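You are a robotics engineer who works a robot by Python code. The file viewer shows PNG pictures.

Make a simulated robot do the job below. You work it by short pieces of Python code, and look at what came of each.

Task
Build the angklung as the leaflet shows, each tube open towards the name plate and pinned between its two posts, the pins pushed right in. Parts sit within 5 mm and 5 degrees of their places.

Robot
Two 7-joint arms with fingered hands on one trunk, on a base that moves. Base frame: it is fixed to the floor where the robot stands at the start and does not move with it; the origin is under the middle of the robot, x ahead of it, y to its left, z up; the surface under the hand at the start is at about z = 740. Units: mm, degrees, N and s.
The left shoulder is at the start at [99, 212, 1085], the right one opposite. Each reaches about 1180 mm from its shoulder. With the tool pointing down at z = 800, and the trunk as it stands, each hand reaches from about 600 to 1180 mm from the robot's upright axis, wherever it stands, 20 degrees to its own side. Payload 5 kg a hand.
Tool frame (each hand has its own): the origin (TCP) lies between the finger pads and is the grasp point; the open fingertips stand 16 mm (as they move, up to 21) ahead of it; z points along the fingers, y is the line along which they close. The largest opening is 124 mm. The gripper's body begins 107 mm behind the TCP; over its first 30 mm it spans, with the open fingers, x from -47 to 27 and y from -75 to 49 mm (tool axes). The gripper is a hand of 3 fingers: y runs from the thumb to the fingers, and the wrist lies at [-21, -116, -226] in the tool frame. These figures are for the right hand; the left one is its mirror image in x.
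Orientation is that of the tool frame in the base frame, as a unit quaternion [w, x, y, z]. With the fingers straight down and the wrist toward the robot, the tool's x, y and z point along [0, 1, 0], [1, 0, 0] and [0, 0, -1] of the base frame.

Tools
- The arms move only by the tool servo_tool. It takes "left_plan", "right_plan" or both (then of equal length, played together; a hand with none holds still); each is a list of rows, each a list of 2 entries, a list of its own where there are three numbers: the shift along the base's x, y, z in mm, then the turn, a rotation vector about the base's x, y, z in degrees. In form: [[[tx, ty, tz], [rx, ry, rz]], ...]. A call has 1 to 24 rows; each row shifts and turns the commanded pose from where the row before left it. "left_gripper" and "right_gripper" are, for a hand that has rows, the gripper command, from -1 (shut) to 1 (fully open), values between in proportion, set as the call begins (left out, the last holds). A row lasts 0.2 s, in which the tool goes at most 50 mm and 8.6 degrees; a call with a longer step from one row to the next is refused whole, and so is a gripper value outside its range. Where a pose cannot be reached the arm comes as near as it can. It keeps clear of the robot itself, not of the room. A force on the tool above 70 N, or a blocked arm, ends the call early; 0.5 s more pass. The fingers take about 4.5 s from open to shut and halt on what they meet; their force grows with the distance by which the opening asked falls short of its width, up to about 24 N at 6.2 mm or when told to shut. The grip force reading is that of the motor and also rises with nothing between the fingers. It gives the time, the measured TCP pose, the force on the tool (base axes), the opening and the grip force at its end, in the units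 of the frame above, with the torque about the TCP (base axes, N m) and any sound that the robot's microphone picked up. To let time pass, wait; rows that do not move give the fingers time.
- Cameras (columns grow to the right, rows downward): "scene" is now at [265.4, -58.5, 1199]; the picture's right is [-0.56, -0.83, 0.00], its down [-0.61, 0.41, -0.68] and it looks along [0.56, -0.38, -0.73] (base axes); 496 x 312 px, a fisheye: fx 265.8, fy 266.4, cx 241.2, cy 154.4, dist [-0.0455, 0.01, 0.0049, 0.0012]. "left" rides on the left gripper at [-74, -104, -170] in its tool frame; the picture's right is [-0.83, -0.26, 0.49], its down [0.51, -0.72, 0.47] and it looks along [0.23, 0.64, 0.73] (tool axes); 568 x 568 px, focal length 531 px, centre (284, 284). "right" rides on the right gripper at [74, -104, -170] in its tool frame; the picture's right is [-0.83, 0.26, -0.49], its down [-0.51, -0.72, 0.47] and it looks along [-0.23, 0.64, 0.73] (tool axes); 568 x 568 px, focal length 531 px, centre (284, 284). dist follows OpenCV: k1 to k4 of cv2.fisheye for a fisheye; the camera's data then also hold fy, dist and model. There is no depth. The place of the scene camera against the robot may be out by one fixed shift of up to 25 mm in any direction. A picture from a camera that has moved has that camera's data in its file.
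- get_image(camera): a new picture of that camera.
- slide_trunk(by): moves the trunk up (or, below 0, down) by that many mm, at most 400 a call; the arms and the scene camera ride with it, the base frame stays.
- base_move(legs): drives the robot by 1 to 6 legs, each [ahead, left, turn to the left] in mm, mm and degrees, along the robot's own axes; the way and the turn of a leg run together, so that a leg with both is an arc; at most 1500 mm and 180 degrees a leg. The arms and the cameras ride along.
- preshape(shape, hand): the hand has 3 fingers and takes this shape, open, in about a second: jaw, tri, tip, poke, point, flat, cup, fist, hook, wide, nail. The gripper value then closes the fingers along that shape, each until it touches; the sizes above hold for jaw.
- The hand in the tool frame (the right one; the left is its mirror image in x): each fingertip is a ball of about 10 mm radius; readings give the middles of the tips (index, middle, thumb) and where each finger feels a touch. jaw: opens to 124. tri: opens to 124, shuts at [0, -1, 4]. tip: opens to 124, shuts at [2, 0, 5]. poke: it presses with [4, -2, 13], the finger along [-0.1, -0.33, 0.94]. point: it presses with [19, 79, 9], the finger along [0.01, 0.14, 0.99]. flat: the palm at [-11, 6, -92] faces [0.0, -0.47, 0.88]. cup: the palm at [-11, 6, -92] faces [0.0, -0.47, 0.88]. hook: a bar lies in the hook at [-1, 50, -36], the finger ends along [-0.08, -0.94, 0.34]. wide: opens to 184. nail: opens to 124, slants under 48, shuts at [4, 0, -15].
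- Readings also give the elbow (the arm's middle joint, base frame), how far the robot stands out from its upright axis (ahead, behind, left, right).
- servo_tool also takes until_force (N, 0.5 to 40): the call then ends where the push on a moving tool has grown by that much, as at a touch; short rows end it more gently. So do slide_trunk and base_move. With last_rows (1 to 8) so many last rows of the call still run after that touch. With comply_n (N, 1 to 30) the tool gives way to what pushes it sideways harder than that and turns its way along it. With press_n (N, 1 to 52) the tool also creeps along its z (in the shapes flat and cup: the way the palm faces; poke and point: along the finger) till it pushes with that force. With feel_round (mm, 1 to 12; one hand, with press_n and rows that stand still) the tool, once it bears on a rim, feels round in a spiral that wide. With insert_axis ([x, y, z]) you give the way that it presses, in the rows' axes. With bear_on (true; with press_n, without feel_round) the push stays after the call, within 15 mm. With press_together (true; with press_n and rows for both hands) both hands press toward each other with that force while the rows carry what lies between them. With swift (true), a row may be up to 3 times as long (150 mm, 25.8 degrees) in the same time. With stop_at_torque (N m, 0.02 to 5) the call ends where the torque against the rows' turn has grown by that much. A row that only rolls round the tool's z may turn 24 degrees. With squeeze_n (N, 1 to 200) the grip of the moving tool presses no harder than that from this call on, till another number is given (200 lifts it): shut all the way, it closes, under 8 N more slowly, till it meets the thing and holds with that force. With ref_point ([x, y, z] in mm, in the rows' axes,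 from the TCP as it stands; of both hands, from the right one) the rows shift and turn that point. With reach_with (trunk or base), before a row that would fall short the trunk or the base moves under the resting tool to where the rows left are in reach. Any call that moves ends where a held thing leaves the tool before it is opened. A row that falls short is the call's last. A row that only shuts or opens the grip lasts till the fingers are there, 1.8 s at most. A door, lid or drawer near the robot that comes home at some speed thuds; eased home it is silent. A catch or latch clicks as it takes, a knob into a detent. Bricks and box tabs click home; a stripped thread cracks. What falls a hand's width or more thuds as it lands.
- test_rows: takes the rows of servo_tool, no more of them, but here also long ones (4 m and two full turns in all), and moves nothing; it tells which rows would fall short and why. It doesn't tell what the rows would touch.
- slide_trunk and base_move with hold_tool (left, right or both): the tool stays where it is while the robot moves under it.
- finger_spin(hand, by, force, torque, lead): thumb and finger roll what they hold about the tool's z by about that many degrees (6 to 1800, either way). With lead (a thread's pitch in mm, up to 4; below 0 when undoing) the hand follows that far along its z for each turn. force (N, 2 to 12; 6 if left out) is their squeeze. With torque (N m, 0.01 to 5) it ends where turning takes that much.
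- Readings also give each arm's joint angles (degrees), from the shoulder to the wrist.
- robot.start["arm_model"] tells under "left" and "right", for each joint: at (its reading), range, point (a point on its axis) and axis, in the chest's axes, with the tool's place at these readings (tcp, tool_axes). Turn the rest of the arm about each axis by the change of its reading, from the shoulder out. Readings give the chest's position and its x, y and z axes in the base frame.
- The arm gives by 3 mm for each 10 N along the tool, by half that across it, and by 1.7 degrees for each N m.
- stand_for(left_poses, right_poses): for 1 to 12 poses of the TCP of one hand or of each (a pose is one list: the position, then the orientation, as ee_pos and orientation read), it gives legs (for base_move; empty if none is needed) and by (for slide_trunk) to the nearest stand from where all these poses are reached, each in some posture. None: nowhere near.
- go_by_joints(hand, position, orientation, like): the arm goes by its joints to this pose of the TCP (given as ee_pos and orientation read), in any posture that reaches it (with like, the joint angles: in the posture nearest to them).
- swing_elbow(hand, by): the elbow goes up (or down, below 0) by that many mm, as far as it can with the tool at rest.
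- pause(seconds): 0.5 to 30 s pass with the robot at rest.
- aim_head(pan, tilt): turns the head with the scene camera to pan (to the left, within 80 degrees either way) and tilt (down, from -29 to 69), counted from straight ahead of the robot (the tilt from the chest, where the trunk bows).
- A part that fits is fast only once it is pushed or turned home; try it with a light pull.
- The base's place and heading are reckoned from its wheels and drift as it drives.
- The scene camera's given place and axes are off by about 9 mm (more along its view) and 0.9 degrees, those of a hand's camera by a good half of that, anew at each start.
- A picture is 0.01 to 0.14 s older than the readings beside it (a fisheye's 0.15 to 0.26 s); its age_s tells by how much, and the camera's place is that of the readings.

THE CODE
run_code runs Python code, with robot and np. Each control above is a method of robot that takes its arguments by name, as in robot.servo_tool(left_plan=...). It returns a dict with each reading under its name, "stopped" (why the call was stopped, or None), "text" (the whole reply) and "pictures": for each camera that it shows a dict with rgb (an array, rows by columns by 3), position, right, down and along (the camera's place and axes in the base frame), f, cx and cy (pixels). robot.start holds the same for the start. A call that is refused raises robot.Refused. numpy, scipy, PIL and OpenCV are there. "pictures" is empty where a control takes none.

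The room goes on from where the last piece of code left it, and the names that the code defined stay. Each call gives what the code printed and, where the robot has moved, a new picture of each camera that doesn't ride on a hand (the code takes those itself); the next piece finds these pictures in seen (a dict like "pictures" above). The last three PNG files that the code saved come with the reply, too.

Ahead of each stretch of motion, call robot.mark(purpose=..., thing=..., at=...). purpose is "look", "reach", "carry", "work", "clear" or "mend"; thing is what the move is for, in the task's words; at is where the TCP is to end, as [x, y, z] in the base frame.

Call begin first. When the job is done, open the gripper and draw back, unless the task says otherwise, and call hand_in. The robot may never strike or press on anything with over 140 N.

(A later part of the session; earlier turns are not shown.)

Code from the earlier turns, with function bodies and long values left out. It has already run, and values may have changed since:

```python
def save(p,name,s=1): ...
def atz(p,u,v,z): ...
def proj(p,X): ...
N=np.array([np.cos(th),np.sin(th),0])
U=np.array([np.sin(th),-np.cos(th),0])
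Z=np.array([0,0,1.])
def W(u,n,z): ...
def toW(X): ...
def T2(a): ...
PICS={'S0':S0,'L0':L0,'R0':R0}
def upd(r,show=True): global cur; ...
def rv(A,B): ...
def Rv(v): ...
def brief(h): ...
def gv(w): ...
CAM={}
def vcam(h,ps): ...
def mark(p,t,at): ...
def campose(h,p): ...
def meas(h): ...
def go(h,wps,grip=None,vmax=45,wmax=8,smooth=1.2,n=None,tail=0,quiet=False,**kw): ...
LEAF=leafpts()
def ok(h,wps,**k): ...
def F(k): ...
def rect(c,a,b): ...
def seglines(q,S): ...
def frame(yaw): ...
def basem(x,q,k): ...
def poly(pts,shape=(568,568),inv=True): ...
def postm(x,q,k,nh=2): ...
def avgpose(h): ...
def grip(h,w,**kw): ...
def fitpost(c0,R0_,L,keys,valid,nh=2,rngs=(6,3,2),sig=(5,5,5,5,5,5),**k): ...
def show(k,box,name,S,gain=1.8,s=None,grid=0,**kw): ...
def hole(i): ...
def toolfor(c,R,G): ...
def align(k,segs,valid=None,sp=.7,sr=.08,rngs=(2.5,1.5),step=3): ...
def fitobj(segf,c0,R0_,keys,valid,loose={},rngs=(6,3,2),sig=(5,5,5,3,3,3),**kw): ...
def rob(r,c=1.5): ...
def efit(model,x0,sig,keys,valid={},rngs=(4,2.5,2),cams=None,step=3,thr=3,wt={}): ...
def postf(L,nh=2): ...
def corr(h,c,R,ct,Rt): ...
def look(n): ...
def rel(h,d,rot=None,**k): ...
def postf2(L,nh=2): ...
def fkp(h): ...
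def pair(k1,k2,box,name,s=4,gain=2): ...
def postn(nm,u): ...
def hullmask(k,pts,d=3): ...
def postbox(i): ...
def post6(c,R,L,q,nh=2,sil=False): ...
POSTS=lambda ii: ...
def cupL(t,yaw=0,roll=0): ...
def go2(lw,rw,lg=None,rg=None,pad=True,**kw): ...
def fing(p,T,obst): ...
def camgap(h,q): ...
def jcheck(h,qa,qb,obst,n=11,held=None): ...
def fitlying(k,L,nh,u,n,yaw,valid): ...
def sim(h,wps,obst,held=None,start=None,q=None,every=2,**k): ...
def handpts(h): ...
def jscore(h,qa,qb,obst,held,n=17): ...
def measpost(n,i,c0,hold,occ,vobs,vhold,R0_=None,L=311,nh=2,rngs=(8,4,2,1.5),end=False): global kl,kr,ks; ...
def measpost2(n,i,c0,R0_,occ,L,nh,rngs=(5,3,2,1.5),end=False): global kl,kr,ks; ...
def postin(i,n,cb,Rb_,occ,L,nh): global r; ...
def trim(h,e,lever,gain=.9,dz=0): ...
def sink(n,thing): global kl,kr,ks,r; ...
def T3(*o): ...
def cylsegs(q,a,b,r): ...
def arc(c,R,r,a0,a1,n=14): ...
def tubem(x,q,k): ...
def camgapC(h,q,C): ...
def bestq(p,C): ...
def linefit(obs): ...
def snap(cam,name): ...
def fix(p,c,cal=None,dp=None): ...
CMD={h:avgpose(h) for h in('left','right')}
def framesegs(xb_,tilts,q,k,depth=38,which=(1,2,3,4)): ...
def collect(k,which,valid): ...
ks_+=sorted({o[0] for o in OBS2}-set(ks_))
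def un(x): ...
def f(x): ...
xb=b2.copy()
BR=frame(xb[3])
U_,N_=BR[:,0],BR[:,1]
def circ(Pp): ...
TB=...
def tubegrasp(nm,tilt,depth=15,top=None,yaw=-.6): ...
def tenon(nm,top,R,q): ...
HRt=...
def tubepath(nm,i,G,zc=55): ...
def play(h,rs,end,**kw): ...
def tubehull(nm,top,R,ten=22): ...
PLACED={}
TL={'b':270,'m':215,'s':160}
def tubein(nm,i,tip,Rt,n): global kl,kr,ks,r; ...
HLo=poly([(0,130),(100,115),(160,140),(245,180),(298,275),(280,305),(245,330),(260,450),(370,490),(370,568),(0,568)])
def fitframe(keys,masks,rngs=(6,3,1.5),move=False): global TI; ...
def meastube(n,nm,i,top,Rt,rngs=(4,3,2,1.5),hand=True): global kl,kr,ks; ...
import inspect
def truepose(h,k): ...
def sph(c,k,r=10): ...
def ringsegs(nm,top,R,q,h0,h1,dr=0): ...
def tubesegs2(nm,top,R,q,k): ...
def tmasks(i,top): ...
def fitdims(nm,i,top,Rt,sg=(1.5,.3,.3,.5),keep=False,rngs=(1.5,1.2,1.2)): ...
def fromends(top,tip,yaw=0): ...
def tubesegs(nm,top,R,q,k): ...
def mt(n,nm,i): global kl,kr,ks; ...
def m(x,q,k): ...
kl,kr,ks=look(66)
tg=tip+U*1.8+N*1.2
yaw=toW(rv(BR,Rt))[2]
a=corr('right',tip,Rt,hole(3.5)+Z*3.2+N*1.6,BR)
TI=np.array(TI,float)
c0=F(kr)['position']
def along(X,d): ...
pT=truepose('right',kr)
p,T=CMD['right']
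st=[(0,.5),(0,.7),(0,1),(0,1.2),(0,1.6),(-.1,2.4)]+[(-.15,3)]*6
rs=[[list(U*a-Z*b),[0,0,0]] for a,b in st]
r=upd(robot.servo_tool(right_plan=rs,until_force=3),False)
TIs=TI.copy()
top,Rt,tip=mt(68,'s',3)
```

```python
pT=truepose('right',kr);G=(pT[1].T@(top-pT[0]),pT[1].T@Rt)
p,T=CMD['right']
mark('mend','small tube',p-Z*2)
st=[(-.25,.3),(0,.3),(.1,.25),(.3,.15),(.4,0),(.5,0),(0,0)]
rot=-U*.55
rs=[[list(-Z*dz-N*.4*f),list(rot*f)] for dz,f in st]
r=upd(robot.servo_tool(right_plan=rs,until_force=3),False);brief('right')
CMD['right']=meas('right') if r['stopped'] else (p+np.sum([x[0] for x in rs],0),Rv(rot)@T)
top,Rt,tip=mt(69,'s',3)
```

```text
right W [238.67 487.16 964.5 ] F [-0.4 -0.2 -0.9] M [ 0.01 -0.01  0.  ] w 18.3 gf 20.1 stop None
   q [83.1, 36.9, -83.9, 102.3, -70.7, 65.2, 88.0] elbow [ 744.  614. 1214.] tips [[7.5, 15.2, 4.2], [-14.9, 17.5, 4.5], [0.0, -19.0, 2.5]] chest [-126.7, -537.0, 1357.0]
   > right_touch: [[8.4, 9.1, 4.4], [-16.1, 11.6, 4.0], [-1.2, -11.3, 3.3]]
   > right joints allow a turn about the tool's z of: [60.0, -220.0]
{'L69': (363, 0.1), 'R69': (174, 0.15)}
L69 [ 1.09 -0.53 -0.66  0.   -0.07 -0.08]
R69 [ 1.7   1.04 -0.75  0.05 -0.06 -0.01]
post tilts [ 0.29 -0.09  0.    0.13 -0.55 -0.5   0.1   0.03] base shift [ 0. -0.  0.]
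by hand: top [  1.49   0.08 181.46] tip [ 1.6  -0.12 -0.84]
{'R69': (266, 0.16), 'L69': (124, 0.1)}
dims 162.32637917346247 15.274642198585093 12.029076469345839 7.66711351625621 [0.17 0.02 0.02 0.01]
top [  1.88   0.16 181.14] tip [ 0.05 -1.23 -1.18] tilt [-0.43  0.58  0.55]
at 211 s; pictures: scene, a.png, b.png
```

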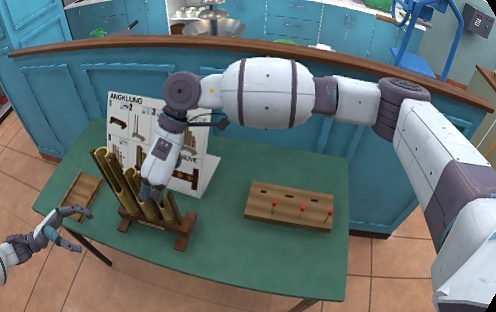

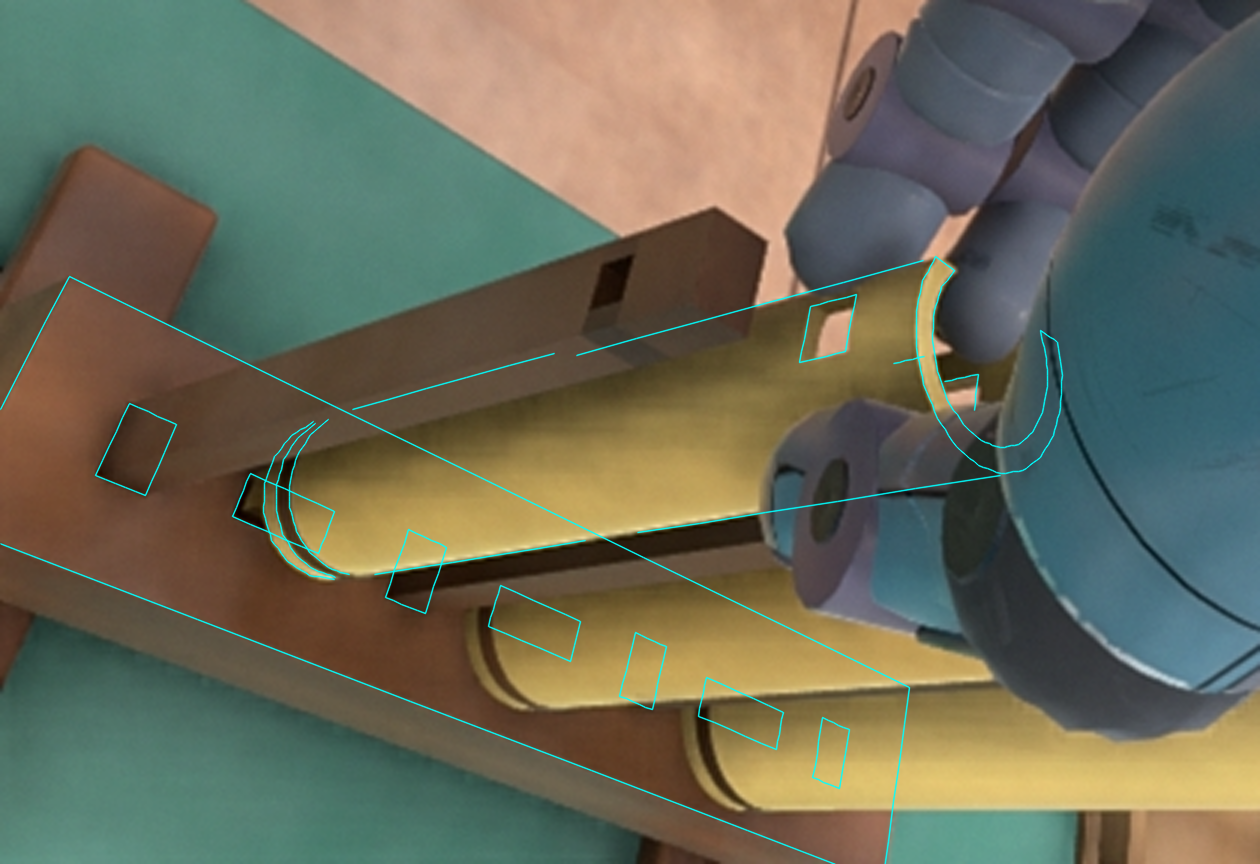

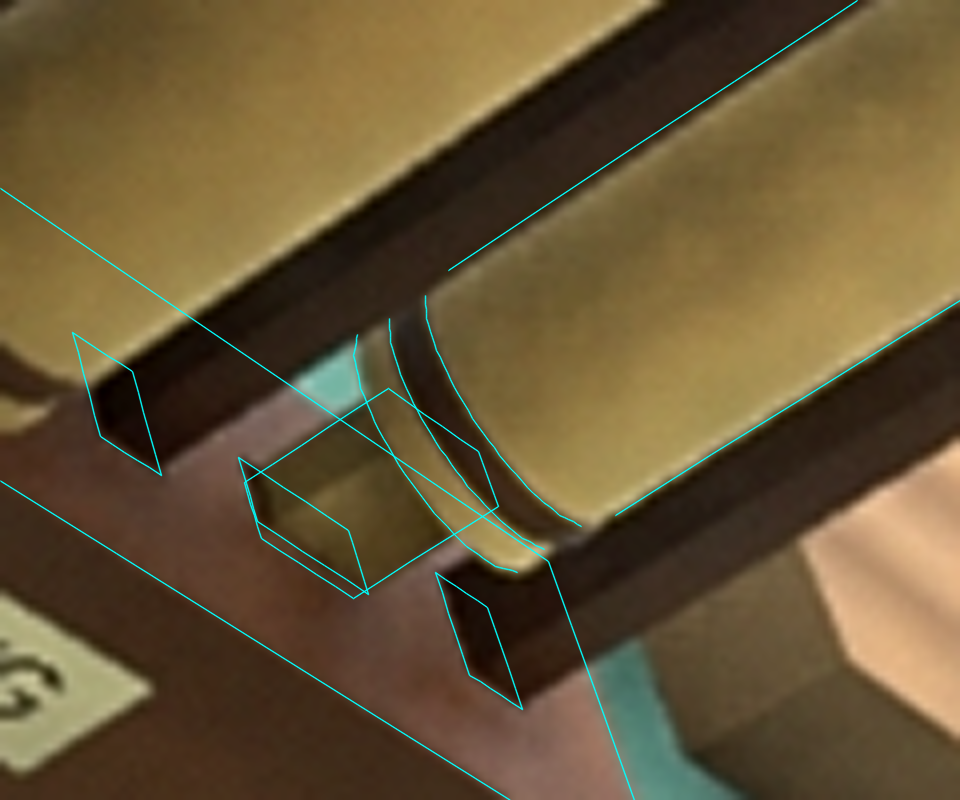

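```python
pT=truepose('right',kr);G=(pT[1].T@(top-pT[0]),pT[1].T@Rt)
p,T=CMD['right']
mark('carry','small tube',p-Z*19)
st=[(0,.5,.5),(0,.7,.5),(0,1,0),(0,1.2,0),(0,1.6,0),(-.1,2.4,0)]+[(-.15,3,0)]*5+[(0,2,0)]
rs=[[list(U*a-Z*b),list(U*.15*f)] for a,b,f in st]
r=upd(robot.servo_tool(right_plan=rs,until_force=3.5),False);brief('right')
CMD['right']=meas('right') if r['stopped'] else (p+np.sum([x[0] for x in rs],0),Rv(U*.15)@T)
TI=TIs.copy()
top,Rt,tip=mt(70,'s',3)
```

```text
right W [239.03 485.18 945.7 ] F [-0.4  0.5  1.8] M [ 0.   -0.01 -0.03] w 18.2 gf 20.2 stop stopped in row 12 (right hand): the force on the tool changed by as much as was asked; the commanded pose now lies on the row's line, as far along as the tool got
   q [81.8, 36.6, -84.4, 101.6, -71.6, 64.4, 87.1] elbow [ 745.  612. 1206.] tips [[7.5, 15.2, 4.2], [-15.5, 18.5, 3.6], [0.7, -19.0, 3.3]] chest [-126.6, -536.8, 1357.0]
   > right_touch: [[7.7, 8.8, 5.4], [-16.1, 11.3, 4.8], [-0.3, -10.8, 4.6]]
   > right joints allow a turn about the tool's z of: [70.0, -210.0]
   > stopped in row 12 (right hand): the force on the tool changed by as much as was asked; the commanded pose now lies on the row's line, as far along as the tool got
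{'L70': (375, 0.1), 'R70': (181, 0.17)}
L70 [ 1.49 -0.58 -0.68 -0.   -0.03 -0.12]
R70 [ 1.09  1.4  -1.61  0.03 -0.03  0.04]
post tilts [ 0.16 -0.03 -0.    0.11 -0.01 -0.02  0.16 -0.05] base shift [ 0. -0.  0.]
by hand: top [  1.34  -0.95 162.26] tip [ -0.25  -2.09 -20.03]
{'R70': (226, 0.14), 'L70': (125, 0.14)}
dims 162.3828968303843 15.272569537336388 12.031771780361952 7.669285389230969 [0.17 0.02 0.02 0.01]
top [  1.53  -0.92 162.43] tip [  0.08  -0.48 -19.95] tilt [ 0.14  0.46 -0.29]
at 214 s; pictures: scene, a.png, b.png
```

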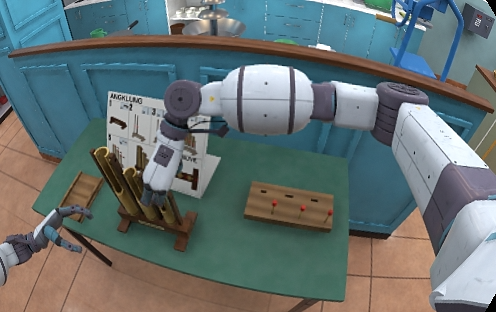

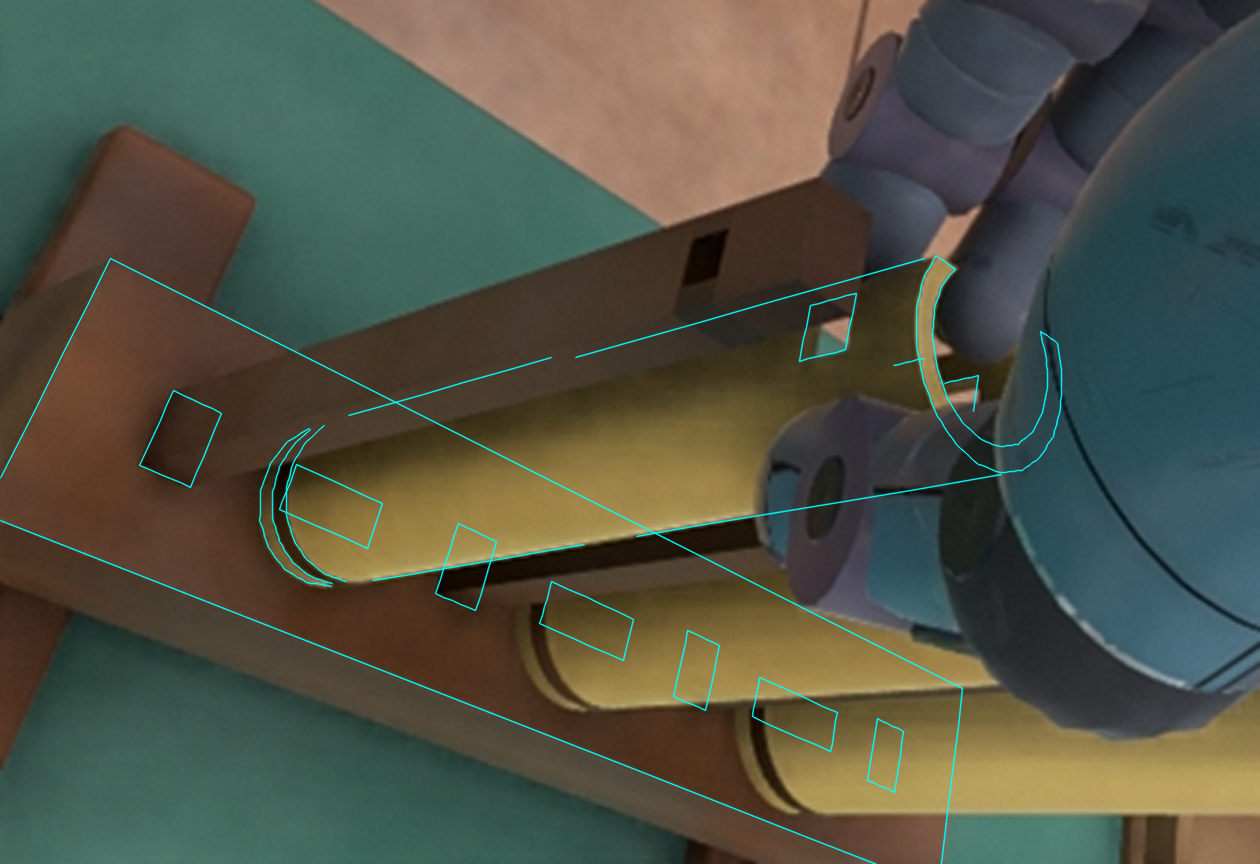

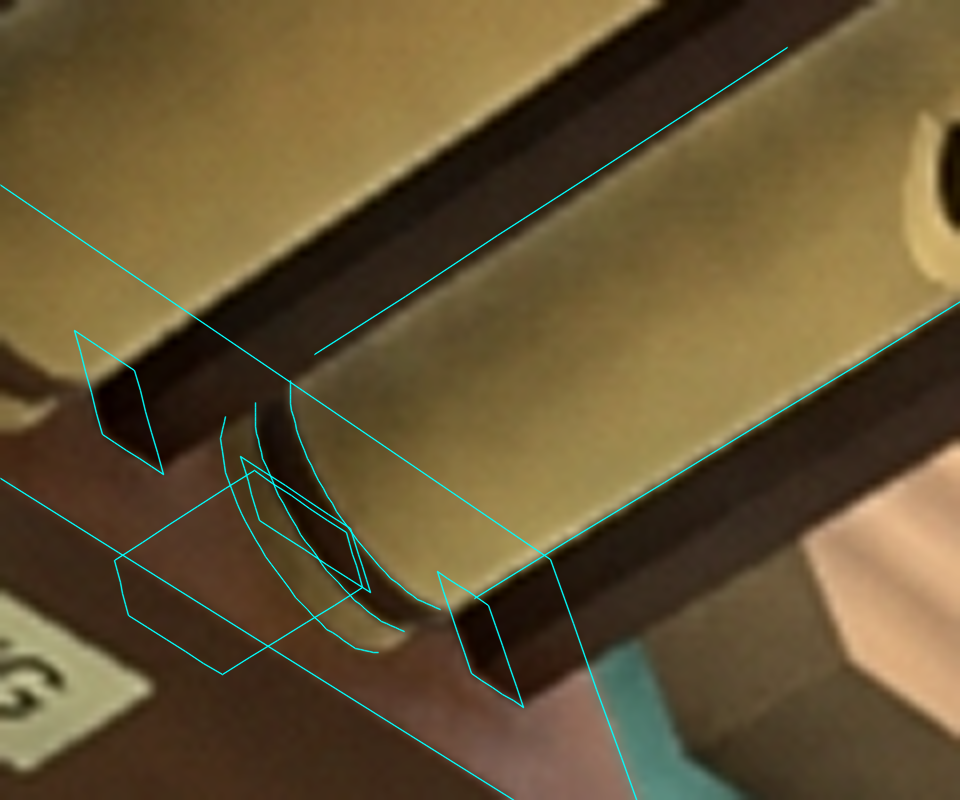

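```python
PLACED['s']=(top.copy(),Rt.copy())
PD=[6.7,15,2.4]  # head radius, head length, shaft radius
def circ(c,ax,r,q,half=None,n=16):
    v=q['position']-c;v=v-ax*(v@ax);v/=np.linalg.norm(v);R=np.c_[v,np.cross(ax,v),ax]
    return arc(c,R,r,-180,180,n) if half is None else arc(c,R,r,-half,half,n//2)
def pinsegs(top,ax,q,Ls,hid=0,head=True):
    # top: centre of the head's outer face, ax: from tip to head
    S=[]
    if head: S=cylsegs(q,top,top-ax*PD[1],PD[0])+circ(top,ax,PD[0],q)+circ(top-ax*PD[1],ax,PD[0],q,80)
    return S+cylsegs(q,top-ax*(PD[1]+hid),top-ax*(PD[1]+Ls),PD[2])
PIN={1:W(521,590,842),2:W(605,589,842),3:W(689,588,842)}
def m(x,q,k):
    PD[:]=x[5:8];ax=Z+U*x[3]+N*x[4];ax/=np.linalg.norm(ax)
    e=x[8+3*ks_.index(k):11+3*ks_.index(k)]
    return pinsegs(PIN[1]+x[:3]+e,ax,q,50,hid=2 if k[0]=='L' else 12)
ks_=['R63','R64','R65','L63']
x,sd=efit(m,[0]*5+PD+[0]*12,[3,3,3,.03,.03,1,2,.5]+[.8]*12,ks_,{},rngs=(5,3,2,1.5),step=1);print(x,sd[:8]);print(toW(PIN[1]+x[:3]))
for nm_,k in(('a.png','R64'),('b.png','L63')):
    c=proj(F(k),PIN[1]-Z*35)[0].astype(int)
    show(k,(c[0]-50,c[1]-40,min(568,c[0]+50),c[1]+40),nm_,m(x,F(k),k),gain=1.2,s=9)
PIN[1]=PIN[1]+x[:3]
PZ={1:1049.7,2:994.7,3:939.7}
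def phole(i,side=1): return hole(i+(1 if side>0 else 0))+U_*5+Z*(PZ[i]-794.69)
p,T=CMD['right']
OBS=np.vstack([LEAF,POSTS([1,2,3,4])])
q=None;st=(p,T)
for i in(1,2,3):
    Tp=T2(0);Ti=Rv(Z*-.74)@T2(90)
    wps=([(p+Z*55,T)] if i==1 else [(st[0]+U*50,Ti)])+[(PIN[i]+Z*45,Tp),(PIN[i]-Z*3,Tp),(PIN[i]+Z*60,Tp),(phole(i)+U_*130,Ti),(phole(i)+U_*12,Ti)]
    print(i);q=sim('right',wps,OBS,start=st,q=q,every=4);st=wps[-1]
```

```text
{'R63': (97, 0.12), 'R64': (121, 0.1), 'R65': (120, 0.15), 'L63': (85, 0.11)}
[ 2.97 -4.74  0.35  0.01  0.01  6.6  14.95  2.75  0.18 -0.27 -0.33  0.04 -0.41  0.3   0.05  0.45  0.06 -0.06 -0.1  -0.  ] [0.79 0.94 1.41 0.   0.   0.04 0.18 0.02]
[524.73 594.16 842.35]
1
0 [240. 485. 947.] [ 82.  37. -84. 102. -72.  64.  87.] e 0 el [ 746.  609. 1206.] arm 41 fing -8 cam 40
4 [320. 516. 969.] [ 84.  44. -84. 105. -68.  72.  85.] e 0 el [ 802.  610. 1233.] arm 94 fing 34 cam 30
8 [472. 574. 908.] [ 82.  54. -88. 102. -68.  82.  74.] e 0 el [ 885.  589. 1240.] arm 179 fing 185 cam 27
12 [521. 593. 898.] [ 82.  57. -89. 101. -69.  85.  70.] e 0 el [ 911.  580. 1246.] arm 199 fing 219 cam 28
16 [436. 557. 953.] [ 76.  63. -81. 110. -60.  66.  55.] e 0 el [ 954.  558. 1242.] arm 202 fing 155 cam 62
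20 [ 347.  519. 1004.] [ 64.  62. -71. 114. -46.  49.  28.] e 0 el [ 964.  538. 1201.] arm 157 fing 70 cam 98
24 [ 251.  486. 1049.] [ 51.  51. -59. 111. -32.  43.  -2.] e 0 el [ 912.  516. 1103.] arm 96 fing 33 cam 119
27 [ 148.  487. 1050.] [ 57.  39. -64. 103. -36.  40.   2.] e 0 el [ 814.  538. 1081.] arm 33 fing -15 cam 117
2
0 [ 148.  487. 1050.] [ 57.  39. -64. 103. -36.  40.   2.] e 0 el [ 814.  538. 1081.] arm 33 fing -15 cam 117
4 [ 275.  506. 1019.] [ 63.  55. -70. 111. -40.  43.  17.] e 0 el [ 919.  548. 1165.] arm 104 fing 34 cam 107
8 [415. 541. 963.] [ 76.  65. -83. 113. -54.  57.  44.] e 0 el [ 969.  550. 1247.] arm 194 fing 130 cam 79
12 [555. 576. 907.] [ 82.  66. -91. 108. -65.  77.  61.] e 0 el [ 975.  552. 1270.] arm 268 fing 257 cam 46
16 [602. 588. 896.] [ 83.  66. -94. 106. -69.  84.  65.] e 0 el [ 973.  553. 1273.] arm 269 fing 296 cam 35
20 [512. 553. 934.] [ 78.  71. -87. 113. -57.  65.  47.] e 0 el [1008.  529. 1272.] arm 268 fing 226 cam 71
24 [418. 517. 965.] [ 66.  70. -80. 115. -38.  48.  14.] e 0 el [1011.  518. 1236.] arm 209 fing 126 cam 107
28 [317. 485. 994.] [ 52.  58. -69. 110. -19.  46. -19.] e 0 el [ 960.  511. 1141.] arm 123 fing 33 cam 128
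31 [214. 486. 995.] [ 58.  47. -72. 104. -23.  41. -14.] e 0 el [ 870.  537. 1107.] arm 33 fing -14 cam 126
3
0 [214. 486. 995.] [ 58.  47. -72. 104. -23.  41. -14.] e 0 el [ 870.  537. 1107.] arm 33 fing -14 cam 126
4 [345. 505. 974.] [ 64.  63. -80. 112. -29.  43.   1.] e 0 el [ 968.  535. 1199.] arm 144 fing 54 cam 117
8 [491. 540. 937.] [ 79.  72. -92. 114. -49.  56.  33.] e 0 el [1018.  522. 1278.] arm 260 fing 202 cam 89
12 [637. 575. 900.] [ 86.  74. -98. 110. -64.  77.  54.] e 0 el [1029.  517. 1298.] arm 341 fing 333 cam 54
16 [685. 587. 895.] [  87.   75. -100.  108.  -68.   83.   58.] e 0 el [1029.  517. 1300.] arm 346 fing 377 cam 43
20 [590. 552. 915.] [ 82.  78. -96. 113. -54.  64.  37.] e 0 el [1053.  495. 1300.] arm 341 fing 299 cam 80
24 [490. 516. 928.] [ 71.  76. -92. 114. -30.  50.   1.] e 0 el [1044.  498. 1268.] arm 274 fing 197 cam 116
28 [383. 484. 940.] [ 57.  64. -84. 108.  -8.  50. -36.] e 0 el [ 987.  512. 1178.] arm 183 fing 88 cam 135
31 [280. 485. 940.] [ 61.  53. -84. 103.  -9.  45. -31.] e 0 el [ 908.  540. 1140.] arm 81 fing -15 cam 133
at 214 s; pictures: a.png, b.png
```

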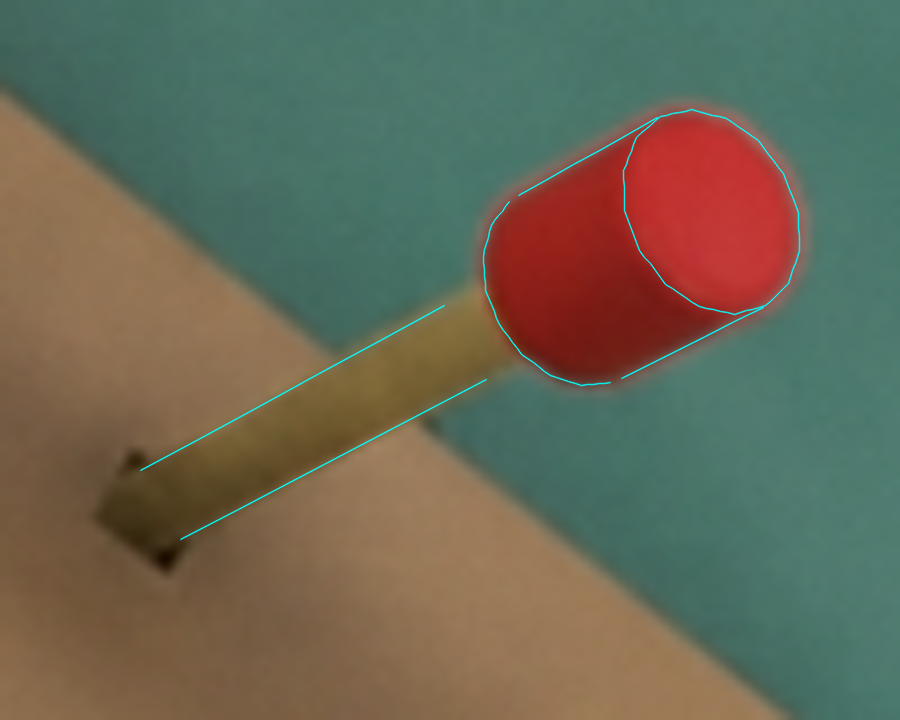

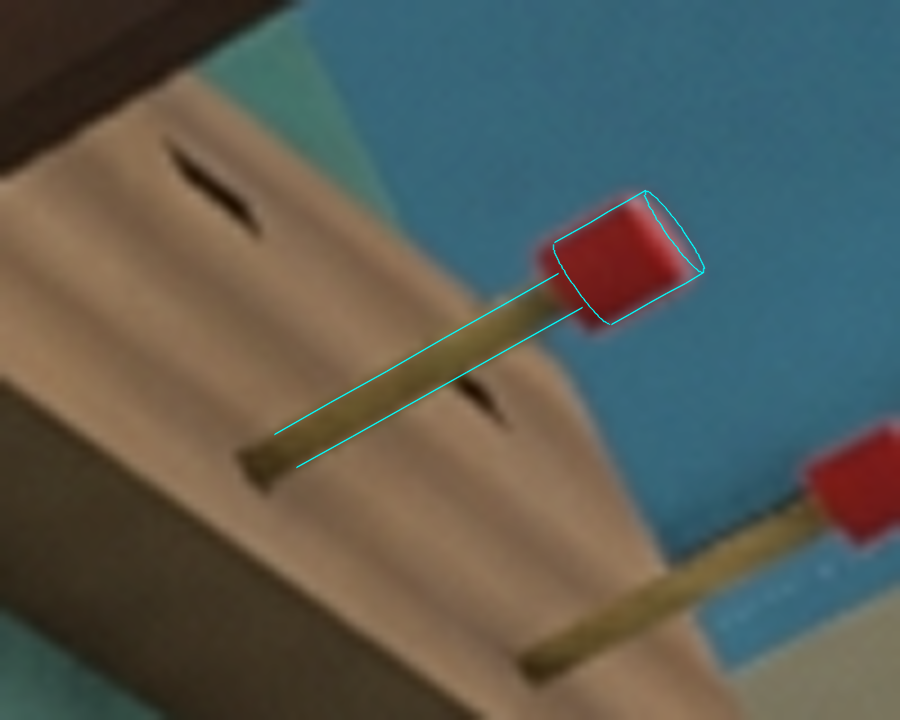

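```python
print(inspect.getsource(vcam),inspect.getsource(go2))
pl,Tl=CMD['left'];C0=W(165,487,0)
def lpose(a,dz,d=0,pitch=0):
    E=Rv(Z*a);p=C0+E@(pl-C0)+Z*dz;T=E@Tl
    c=p+T@CAM['left'][0];v=C0-c;v[2]=0;v/=np.linalg.norm(v)
    P=Rv(np.cross(v,Z)*pitch)
    return c+P@(p-c)+v*d,P@T
from PIL import Image,ImageDraw
ims=[]
for args in[(20,110,0,0),(22,125,20,0),(25,80,30,8)]:
    P=lpose(*args);q=vcam('left',P);print(args,toW(P[0]),toW(q['position']),ok('left',[P]))
    im=Image.fromarray((HLo*150+50).astype('uint8')).convert('RGB');d=ImageDraw.Draw(im)
    S=[s for s in framesegs(xb,TI,q,'L') if s[0] is not None]
    for nm in 'bms':S+=tubesegs2(nm,*PLACED[nm],q,'L')
    for a,b in S: d.line([tuple(proj(q,a)[0]),tuple(proj(q,b)[0])],fill='blue')
    for i in(1,2,3): d.line([tuple(proj(q,phole(i)-U_*80)[0]),tuple(proj(q,phole(i)+U_*95)[0])],fill='red',width=2)
    ims.append(np.array(im))
Image.fromarray(np.hstack(ims)).save('a.png')
```

```text
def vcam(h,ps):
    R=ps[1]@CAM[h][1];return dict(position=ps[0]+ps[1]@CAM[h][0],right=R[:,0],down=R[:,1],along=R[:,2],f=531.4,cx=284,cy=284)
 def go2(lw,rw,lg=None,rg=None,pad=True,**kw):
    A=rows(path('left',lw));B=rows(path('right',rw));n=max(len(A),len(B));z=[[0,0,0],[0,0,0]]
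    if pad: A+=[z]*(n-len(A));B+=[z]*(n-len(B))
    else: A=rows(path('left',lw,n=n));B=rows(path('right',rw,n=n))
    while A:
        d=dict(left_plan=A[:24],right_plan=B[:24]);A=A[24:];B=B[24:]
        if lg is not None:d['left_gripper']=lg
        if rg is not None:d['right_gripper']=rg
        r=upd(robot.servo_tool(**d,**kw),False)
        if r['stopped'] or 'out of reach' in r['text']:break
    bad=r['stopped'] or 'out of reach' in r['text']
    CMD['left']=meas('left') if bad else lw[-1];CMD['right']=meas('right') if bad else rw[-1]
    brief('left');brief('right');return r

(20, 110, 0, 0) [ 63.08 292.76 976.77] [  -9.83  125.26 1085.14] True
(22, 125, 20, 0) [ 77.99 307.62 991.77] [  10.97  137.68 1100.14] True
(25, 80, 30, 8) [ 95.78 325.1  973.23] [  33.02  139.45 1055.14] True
at 214 s; pictures: scene, a.png
```

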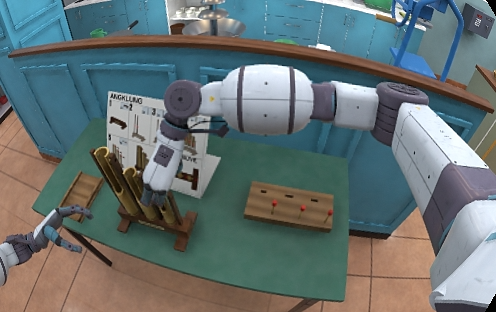

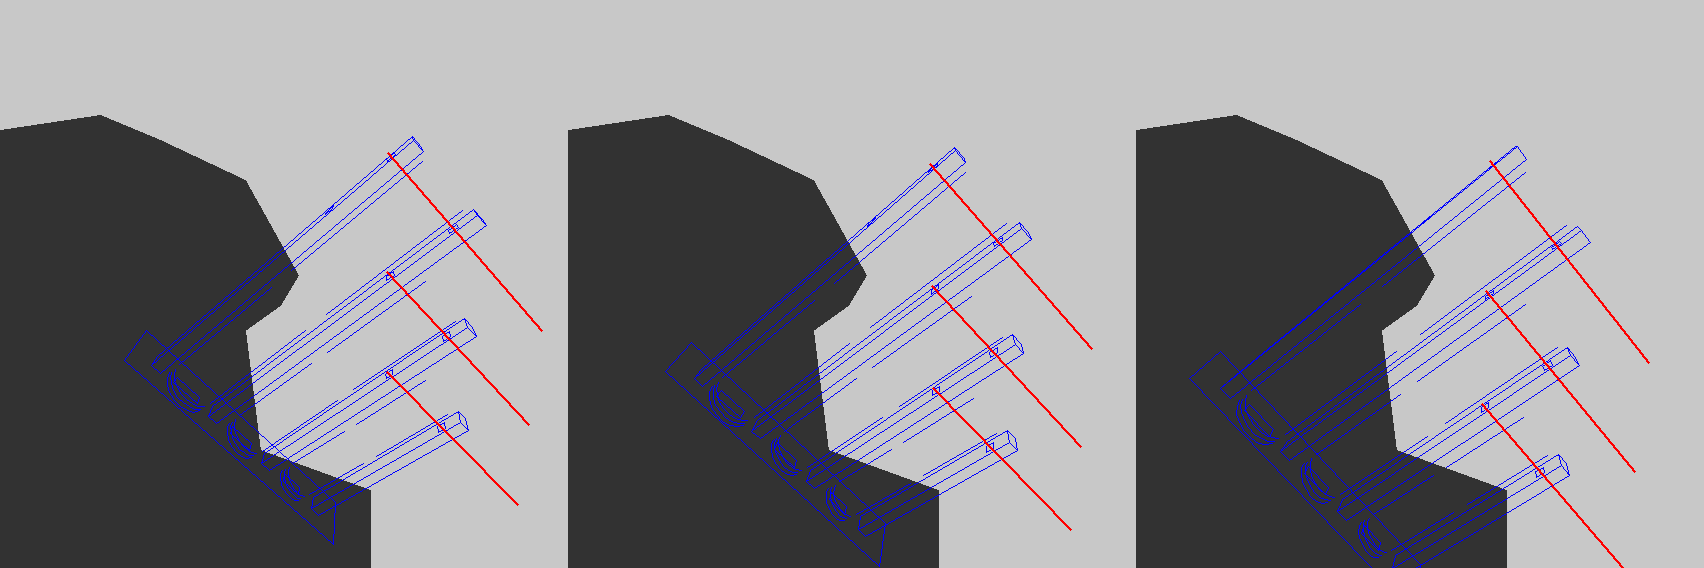

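```python
p,T=CMD['right'];PIN[1]=W(523.7,593.3,840.5)
Tp=T2(0)
LP=lpose(22,120,25,0)
rw=[(p+Z*8,T),(p+Z*35,T),(p+Z*58+U*5,T),(W(330,520,990),Rv(N*-5)@T),(PIN[1]+Z*65-U*10,Tp),(PIN[1]+Z*35,Tp)]
if ok('right',rw) and ok('left',[LP]):
    mark('clear','small tube',p+Z*58)
    r=upd(robot.preshape(shape='tri',hand='right'),False);brief('right')
    mark('reach','first pin',PIN[1])
    r=go2([LP],rw,rg=gv(30),pad=False)
kl,kr,ks=look(71)
save(PICS[kl],'b.png') if False else show(kl,(0,0,568,568),'b.png',[],gain=1.4,s=2)
show(kr,(0,200,568,568),'a.png',pinsegs(PIN[1],Z,F(kr),52),gain=1.3,s=2)
```

```text
right W [239.11 484.89 945.4 ] F [ 0.6 -0.   0.5] M [-0.   -0.03  0.01] w 115.9 gf 0.0 stop None
   q [81.8, 36.6, -84.5, 101.6, -71.5, 64.4, 87.1] elbow [ 745.  607. 1207.] tips [[12.3, 70.1, 4.0], [-13.1, 65.9, 6.2], [0.0, -70.3, 2.2]] chest [-126.7, -536.9, 1357.0]
left W [ 80.65 314.1  988.  ] F [ 0.4 -0.3 -0.4] M [ 0.01  0.   -0.02] w 99.0 gf 0.0 stop None
   q [57.6, 83.5, -88.7, 117.0, 47.9, 26.3, 94.1] elbow [ -81. -256. 1287.] tips [[-8.9, 56.9, 5.6], [15.6, 57.5, 4.8], [0.0, -59.0, 3.7]] chest [-127.0, -536.9, 1357.2]
   > left joints allow a turn about the tool's z of: [320.0, -20.0]
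   > right joints allow a turn about the tool's z of: [90.0, -250.0]
right W [518.42 596.3  873.9 ] F [ 0.  -0.4  0.4] M [-0.02 -0.05 -0.02] w 27.8 gf 0.1 stop None
   q [80.6, 55.6, -90.2, 98.9, -69.9, 84.8, 69.6] elbow [ 900.  582. 1236.] tips [[11.6, 24.0, 5.0], [-12.6, 24.1, 4.5], [-0.5, -25.7, 4.3]] chest [-127.0, -536.9, 1357.2]
   > left joints allow a turn about the tool's z of: [320.0, -20.0]
   > right joints allow a turn about the tool's z of: [90.0, -250.0]
at 217 s; pictures: scene, b.png, a.png
```

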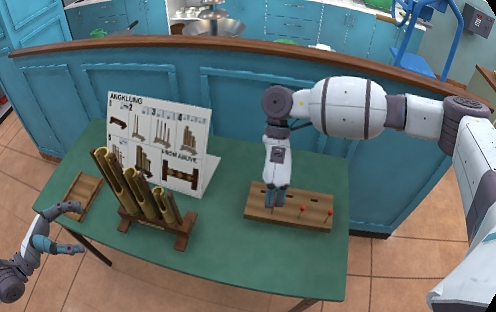

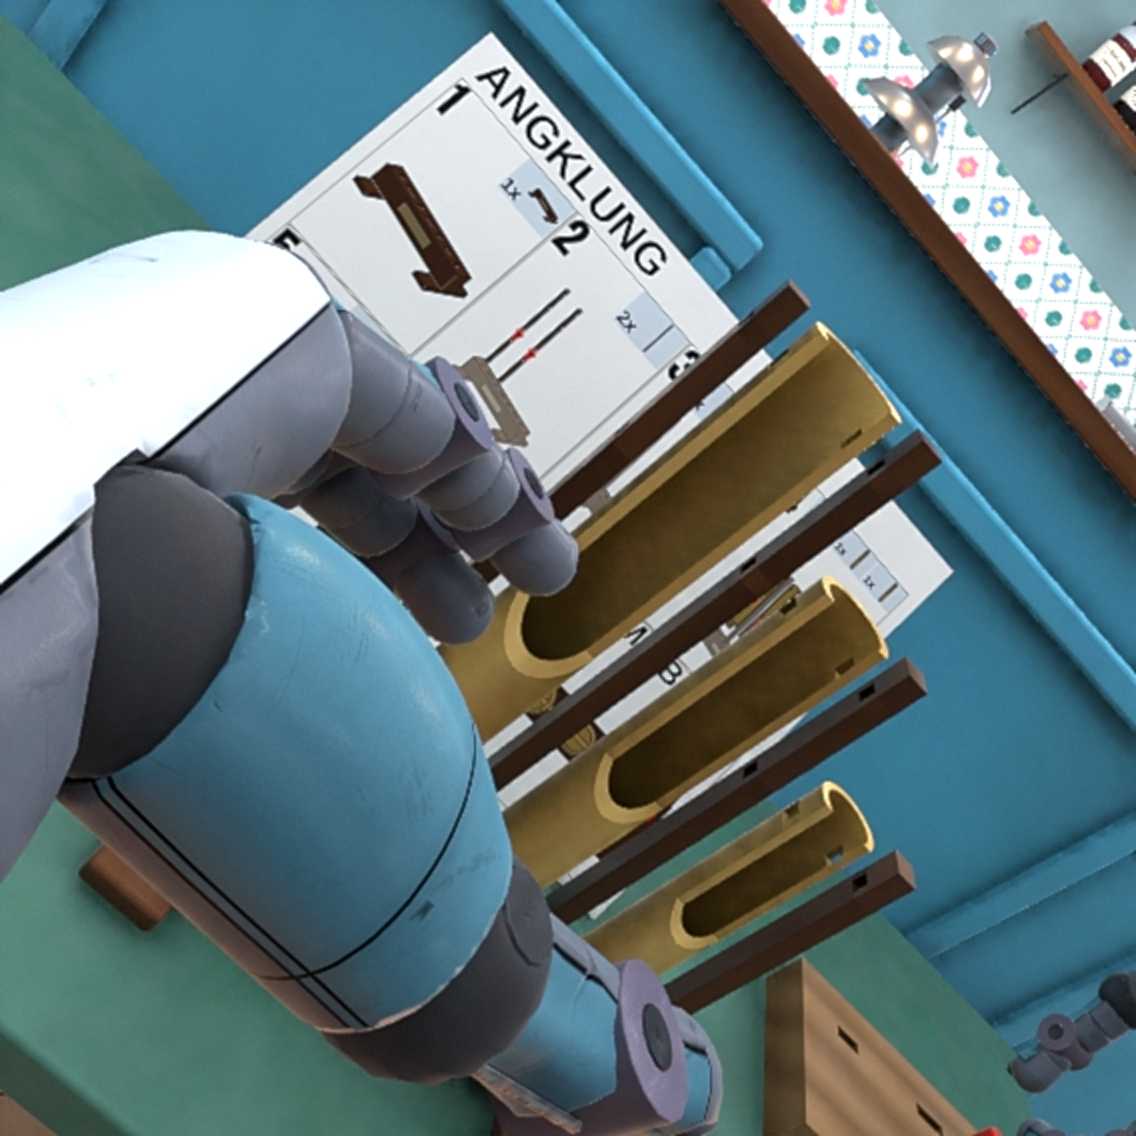

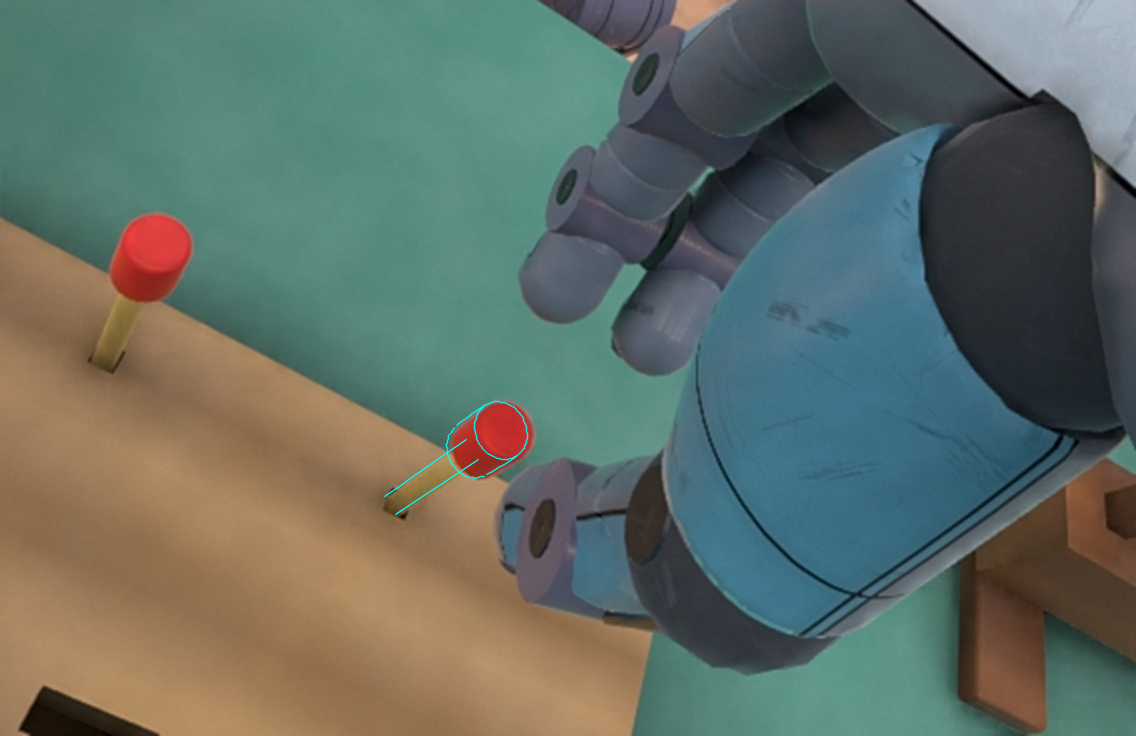

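```python
PD[:]=[6.9,15.5,2.9]
PIN[1]=W(523,593,839.5)
def fitpin(i,keys,free=False,rngs=(4,3,2,1.5),zs=2):
    def m(x,q,k):
        PD[:]=x[5:8];ax=Z+U*x[3]+N*x[4];ax/=np.linalg.norm(ax)
        e=x[8+3*keys.index(k):11+3*keys.index(k)];v=q['position']-PIN[i];hid=2+PD[0]*v[2]/np.linalg.norm(v[:2])
        return pinsegs(PIN[i]+x[:3]+e,ax,q,48,hid=hid)
    x,sd=efit(m,[0]*5+list(PD)+[0]*3*len(keys),[3,3,zs,.03,.03]+([.3,1,.2] if free else [.01]*3)+[.8]*3*len(keys),keys,{},rngs=rngs,step=1);print(x,sd[:8]);print(toW(PIN[i]+x[:3]))
    S={k:m(x,F(k),k) for k in keys};PIN[i]=PIN[i]+x[:3];return S
S=fitpin(1,['R63','R64','R65','L63','L56','R71'],True,rngs=(2.5,2,1.5))
for nm_,k in(('a.png','R71'),('b.png','L63')):
    c=proj(F(k),PIN[1]-Z*35)[0].astype(int)
    show(k,(c[0]-50,c[1]-40,min(568,c[0]+50),c[1]+40),nm_,S[k],gain=1.2,s=9)
print(toW(atz(F('R71'),159/2,200+243/2,PIN[1][2])),toW(atz(F('R57'),251/2,200+184/2,PIN[1][2])))
print(toW(meas('right')[0]))
```

```text
{'R63': (97, 0.12), 'R64': (121, 0.1), 'R65': (123, 0.15), 'L63': (79, 0.15), 'L56': (71, 0.14), 'R71': (153, 0.21)}
[ 0.42 -1.3   2.24  0.01  0.01  6.63 15.14  2.75  0.01 -0.56 -0.47 -0.22 -0.62  0.16 -0.19  0.22 -0.02  0.09 -0.08 -0.    0.1   0.03 -0.    0.24  0.91  0.69] [0.55 0.7  1.05 0.   0.   0.03 0.15 0.02]
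[524.13 593.76 841.74]
[606.77 592.09 841.74] [694.7  591.59 841.74]
[519.22 594.9  874.36]
at 217 s; pictures: a.png, b.png
```

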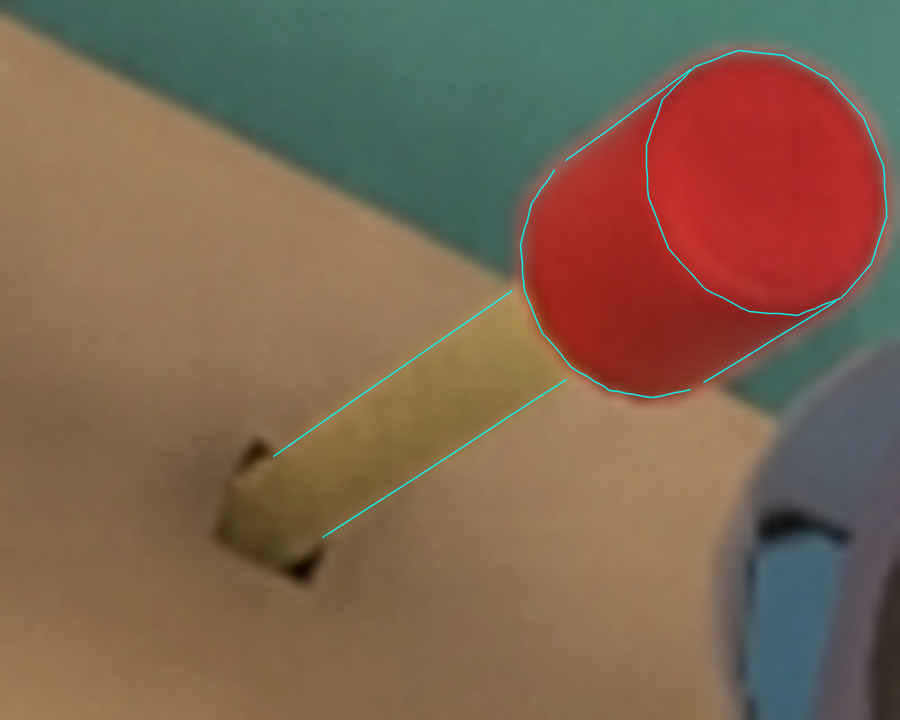

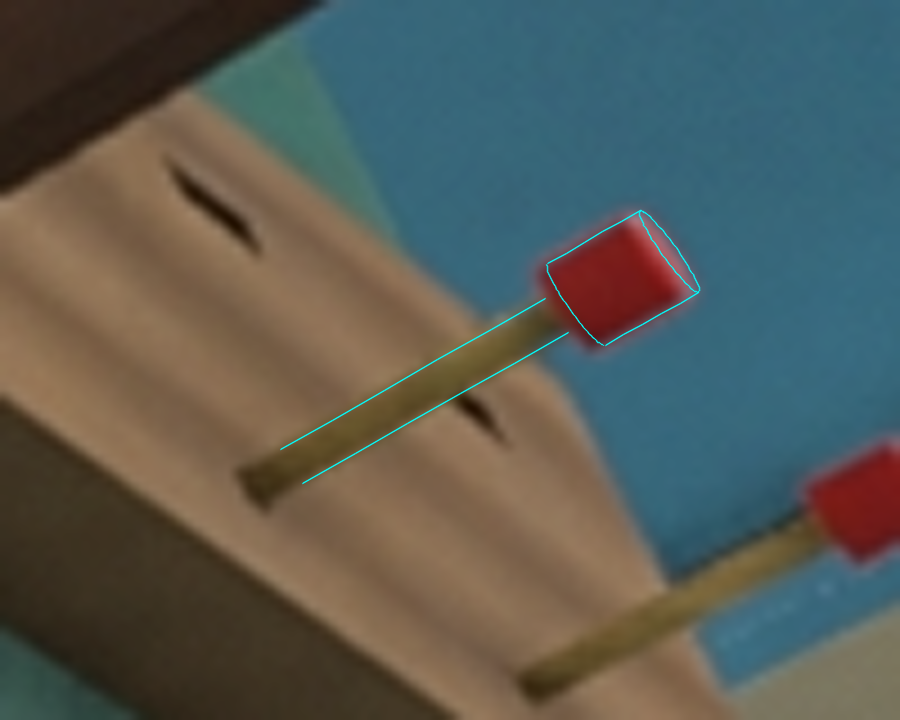

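```python
PD[:]=[6.65,15.2,2.78]
PIN[2]=W(607.5,592.5,841.7);PIN[3]=W(693,591.5,841.7)
GP=np.array([-.5,1.5,-1.2])
g=(PIN[1]-Tp@GP,Tp)
def pinnow(i,n,hidhead=False):
    global kl,kr,ks
    kl,kr,ks=look(n);p,T=campose('right',PICS[kr]);old=PIN[i].copy()
    def m(x,q,k):
        ax=Z+U*x[3]+N*x[4];ax/=np.linalg.norm(ax);return pinsegs(old+x[:3],ax,q,48,hid=10)
    x,sd=efit(m,[0]*5,[3,3,.5,.01,.01],[kr],{kr:HRt},rngs=(5,3,2,1.5),step=1)
    e=T.T@(old+x[:3]-p);print('pin',toW(old+x[:3]),'in tool',e)
    show(kr,(150,300,400,520),'a.png',m(x,F(kr),kr),gain=1.3,s=4);return e
if ok('right',[g]):
    r=go('right',[g],vmax=12,smooth=.8,tail=1,until_force=5)
    e=pinnow(1,72)
```

```text
right W [522.46 597.45 839.7 ] F [-0.5 -0.3 -0.1] M [-0.01  0.01 -0.02] w 27.8 gf 0.2 stop None
   q [78.2, 54.5, -90.8, 96.3, -71.4, 83.1, 67.4] elbow [ 894.  582. 1220.] tips [[11.6, 24.0, 5.0], [-12.6, 24.1, 4.5], [-0.5, -25.7, 4.3]] chest [-126.7, -536.9, 1357.2]
   > right joints allow a turn about the tool's z of: [90.0, -260.0]
   by cam [523.79 596.52 838.  ] err [-0.84  1.26 -2.54] [-0.17 -0.32  0.18]
{'R72': (195, 0.24)}
pin [524.45 593.75 841.78] in tool [ 0.67  2.79 -3.77]
at 219 s; pictures: scene, a.png
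```

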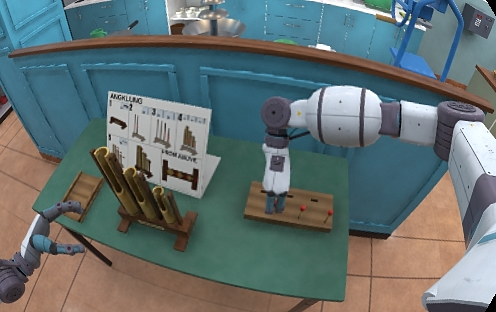

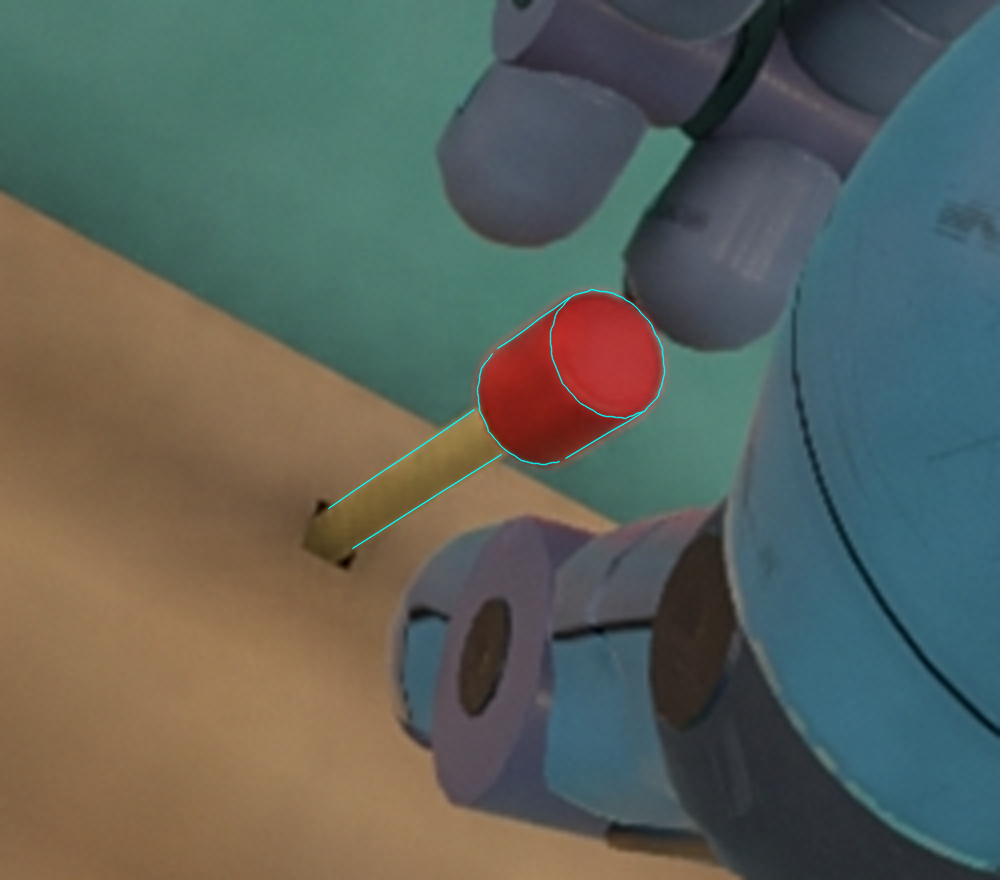

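```python
r=rel('right',Z*1.0+U*.5,grip=gv(13),vmax=1,smooth=0,tail=2)
e=pinnow(1,73)
```

```text
right W [523.27 595.71 838.9 ] F [ 0.2 -0.7  0.1] M [-0.03 -0.02 -0.03] w 12.1 gf 2.3 stop None
   q [78.2, 54.7, -90.8, 96.5, -71.4, 83.0, 67.4] elbow [ 896.  580. 1224.] tips [[12.2, 13.3, 3.5], [-12.8, 13.5, 4.4], [-0.3, -13.1, 1.7]] chest [-126.9, -536.9, 1357.2]
   > left_mean force: [-0.24, -0.04, -0.08]
   > right_mean force: [-0.11, 0.16, 0.33]
   > right_touch: [[5.2, 6.9, 3.8], [-5.7, 8.4, 5.5], [-0.7, -3.9, 2.6]]
   > right joints allow a turn about the tool's z of: [90.0, -260.0]
   by cam [525.3  595.31 840.52] err [ 0.16  0.05 -1.03] [-0.17 -0.15  0.25]
{'R73': (170, 0.49)}
pin [524.92 592.13 841.87] in tool [-0.39  3.18 -1.35]
at 221 s; pictures: scene, a.png
```

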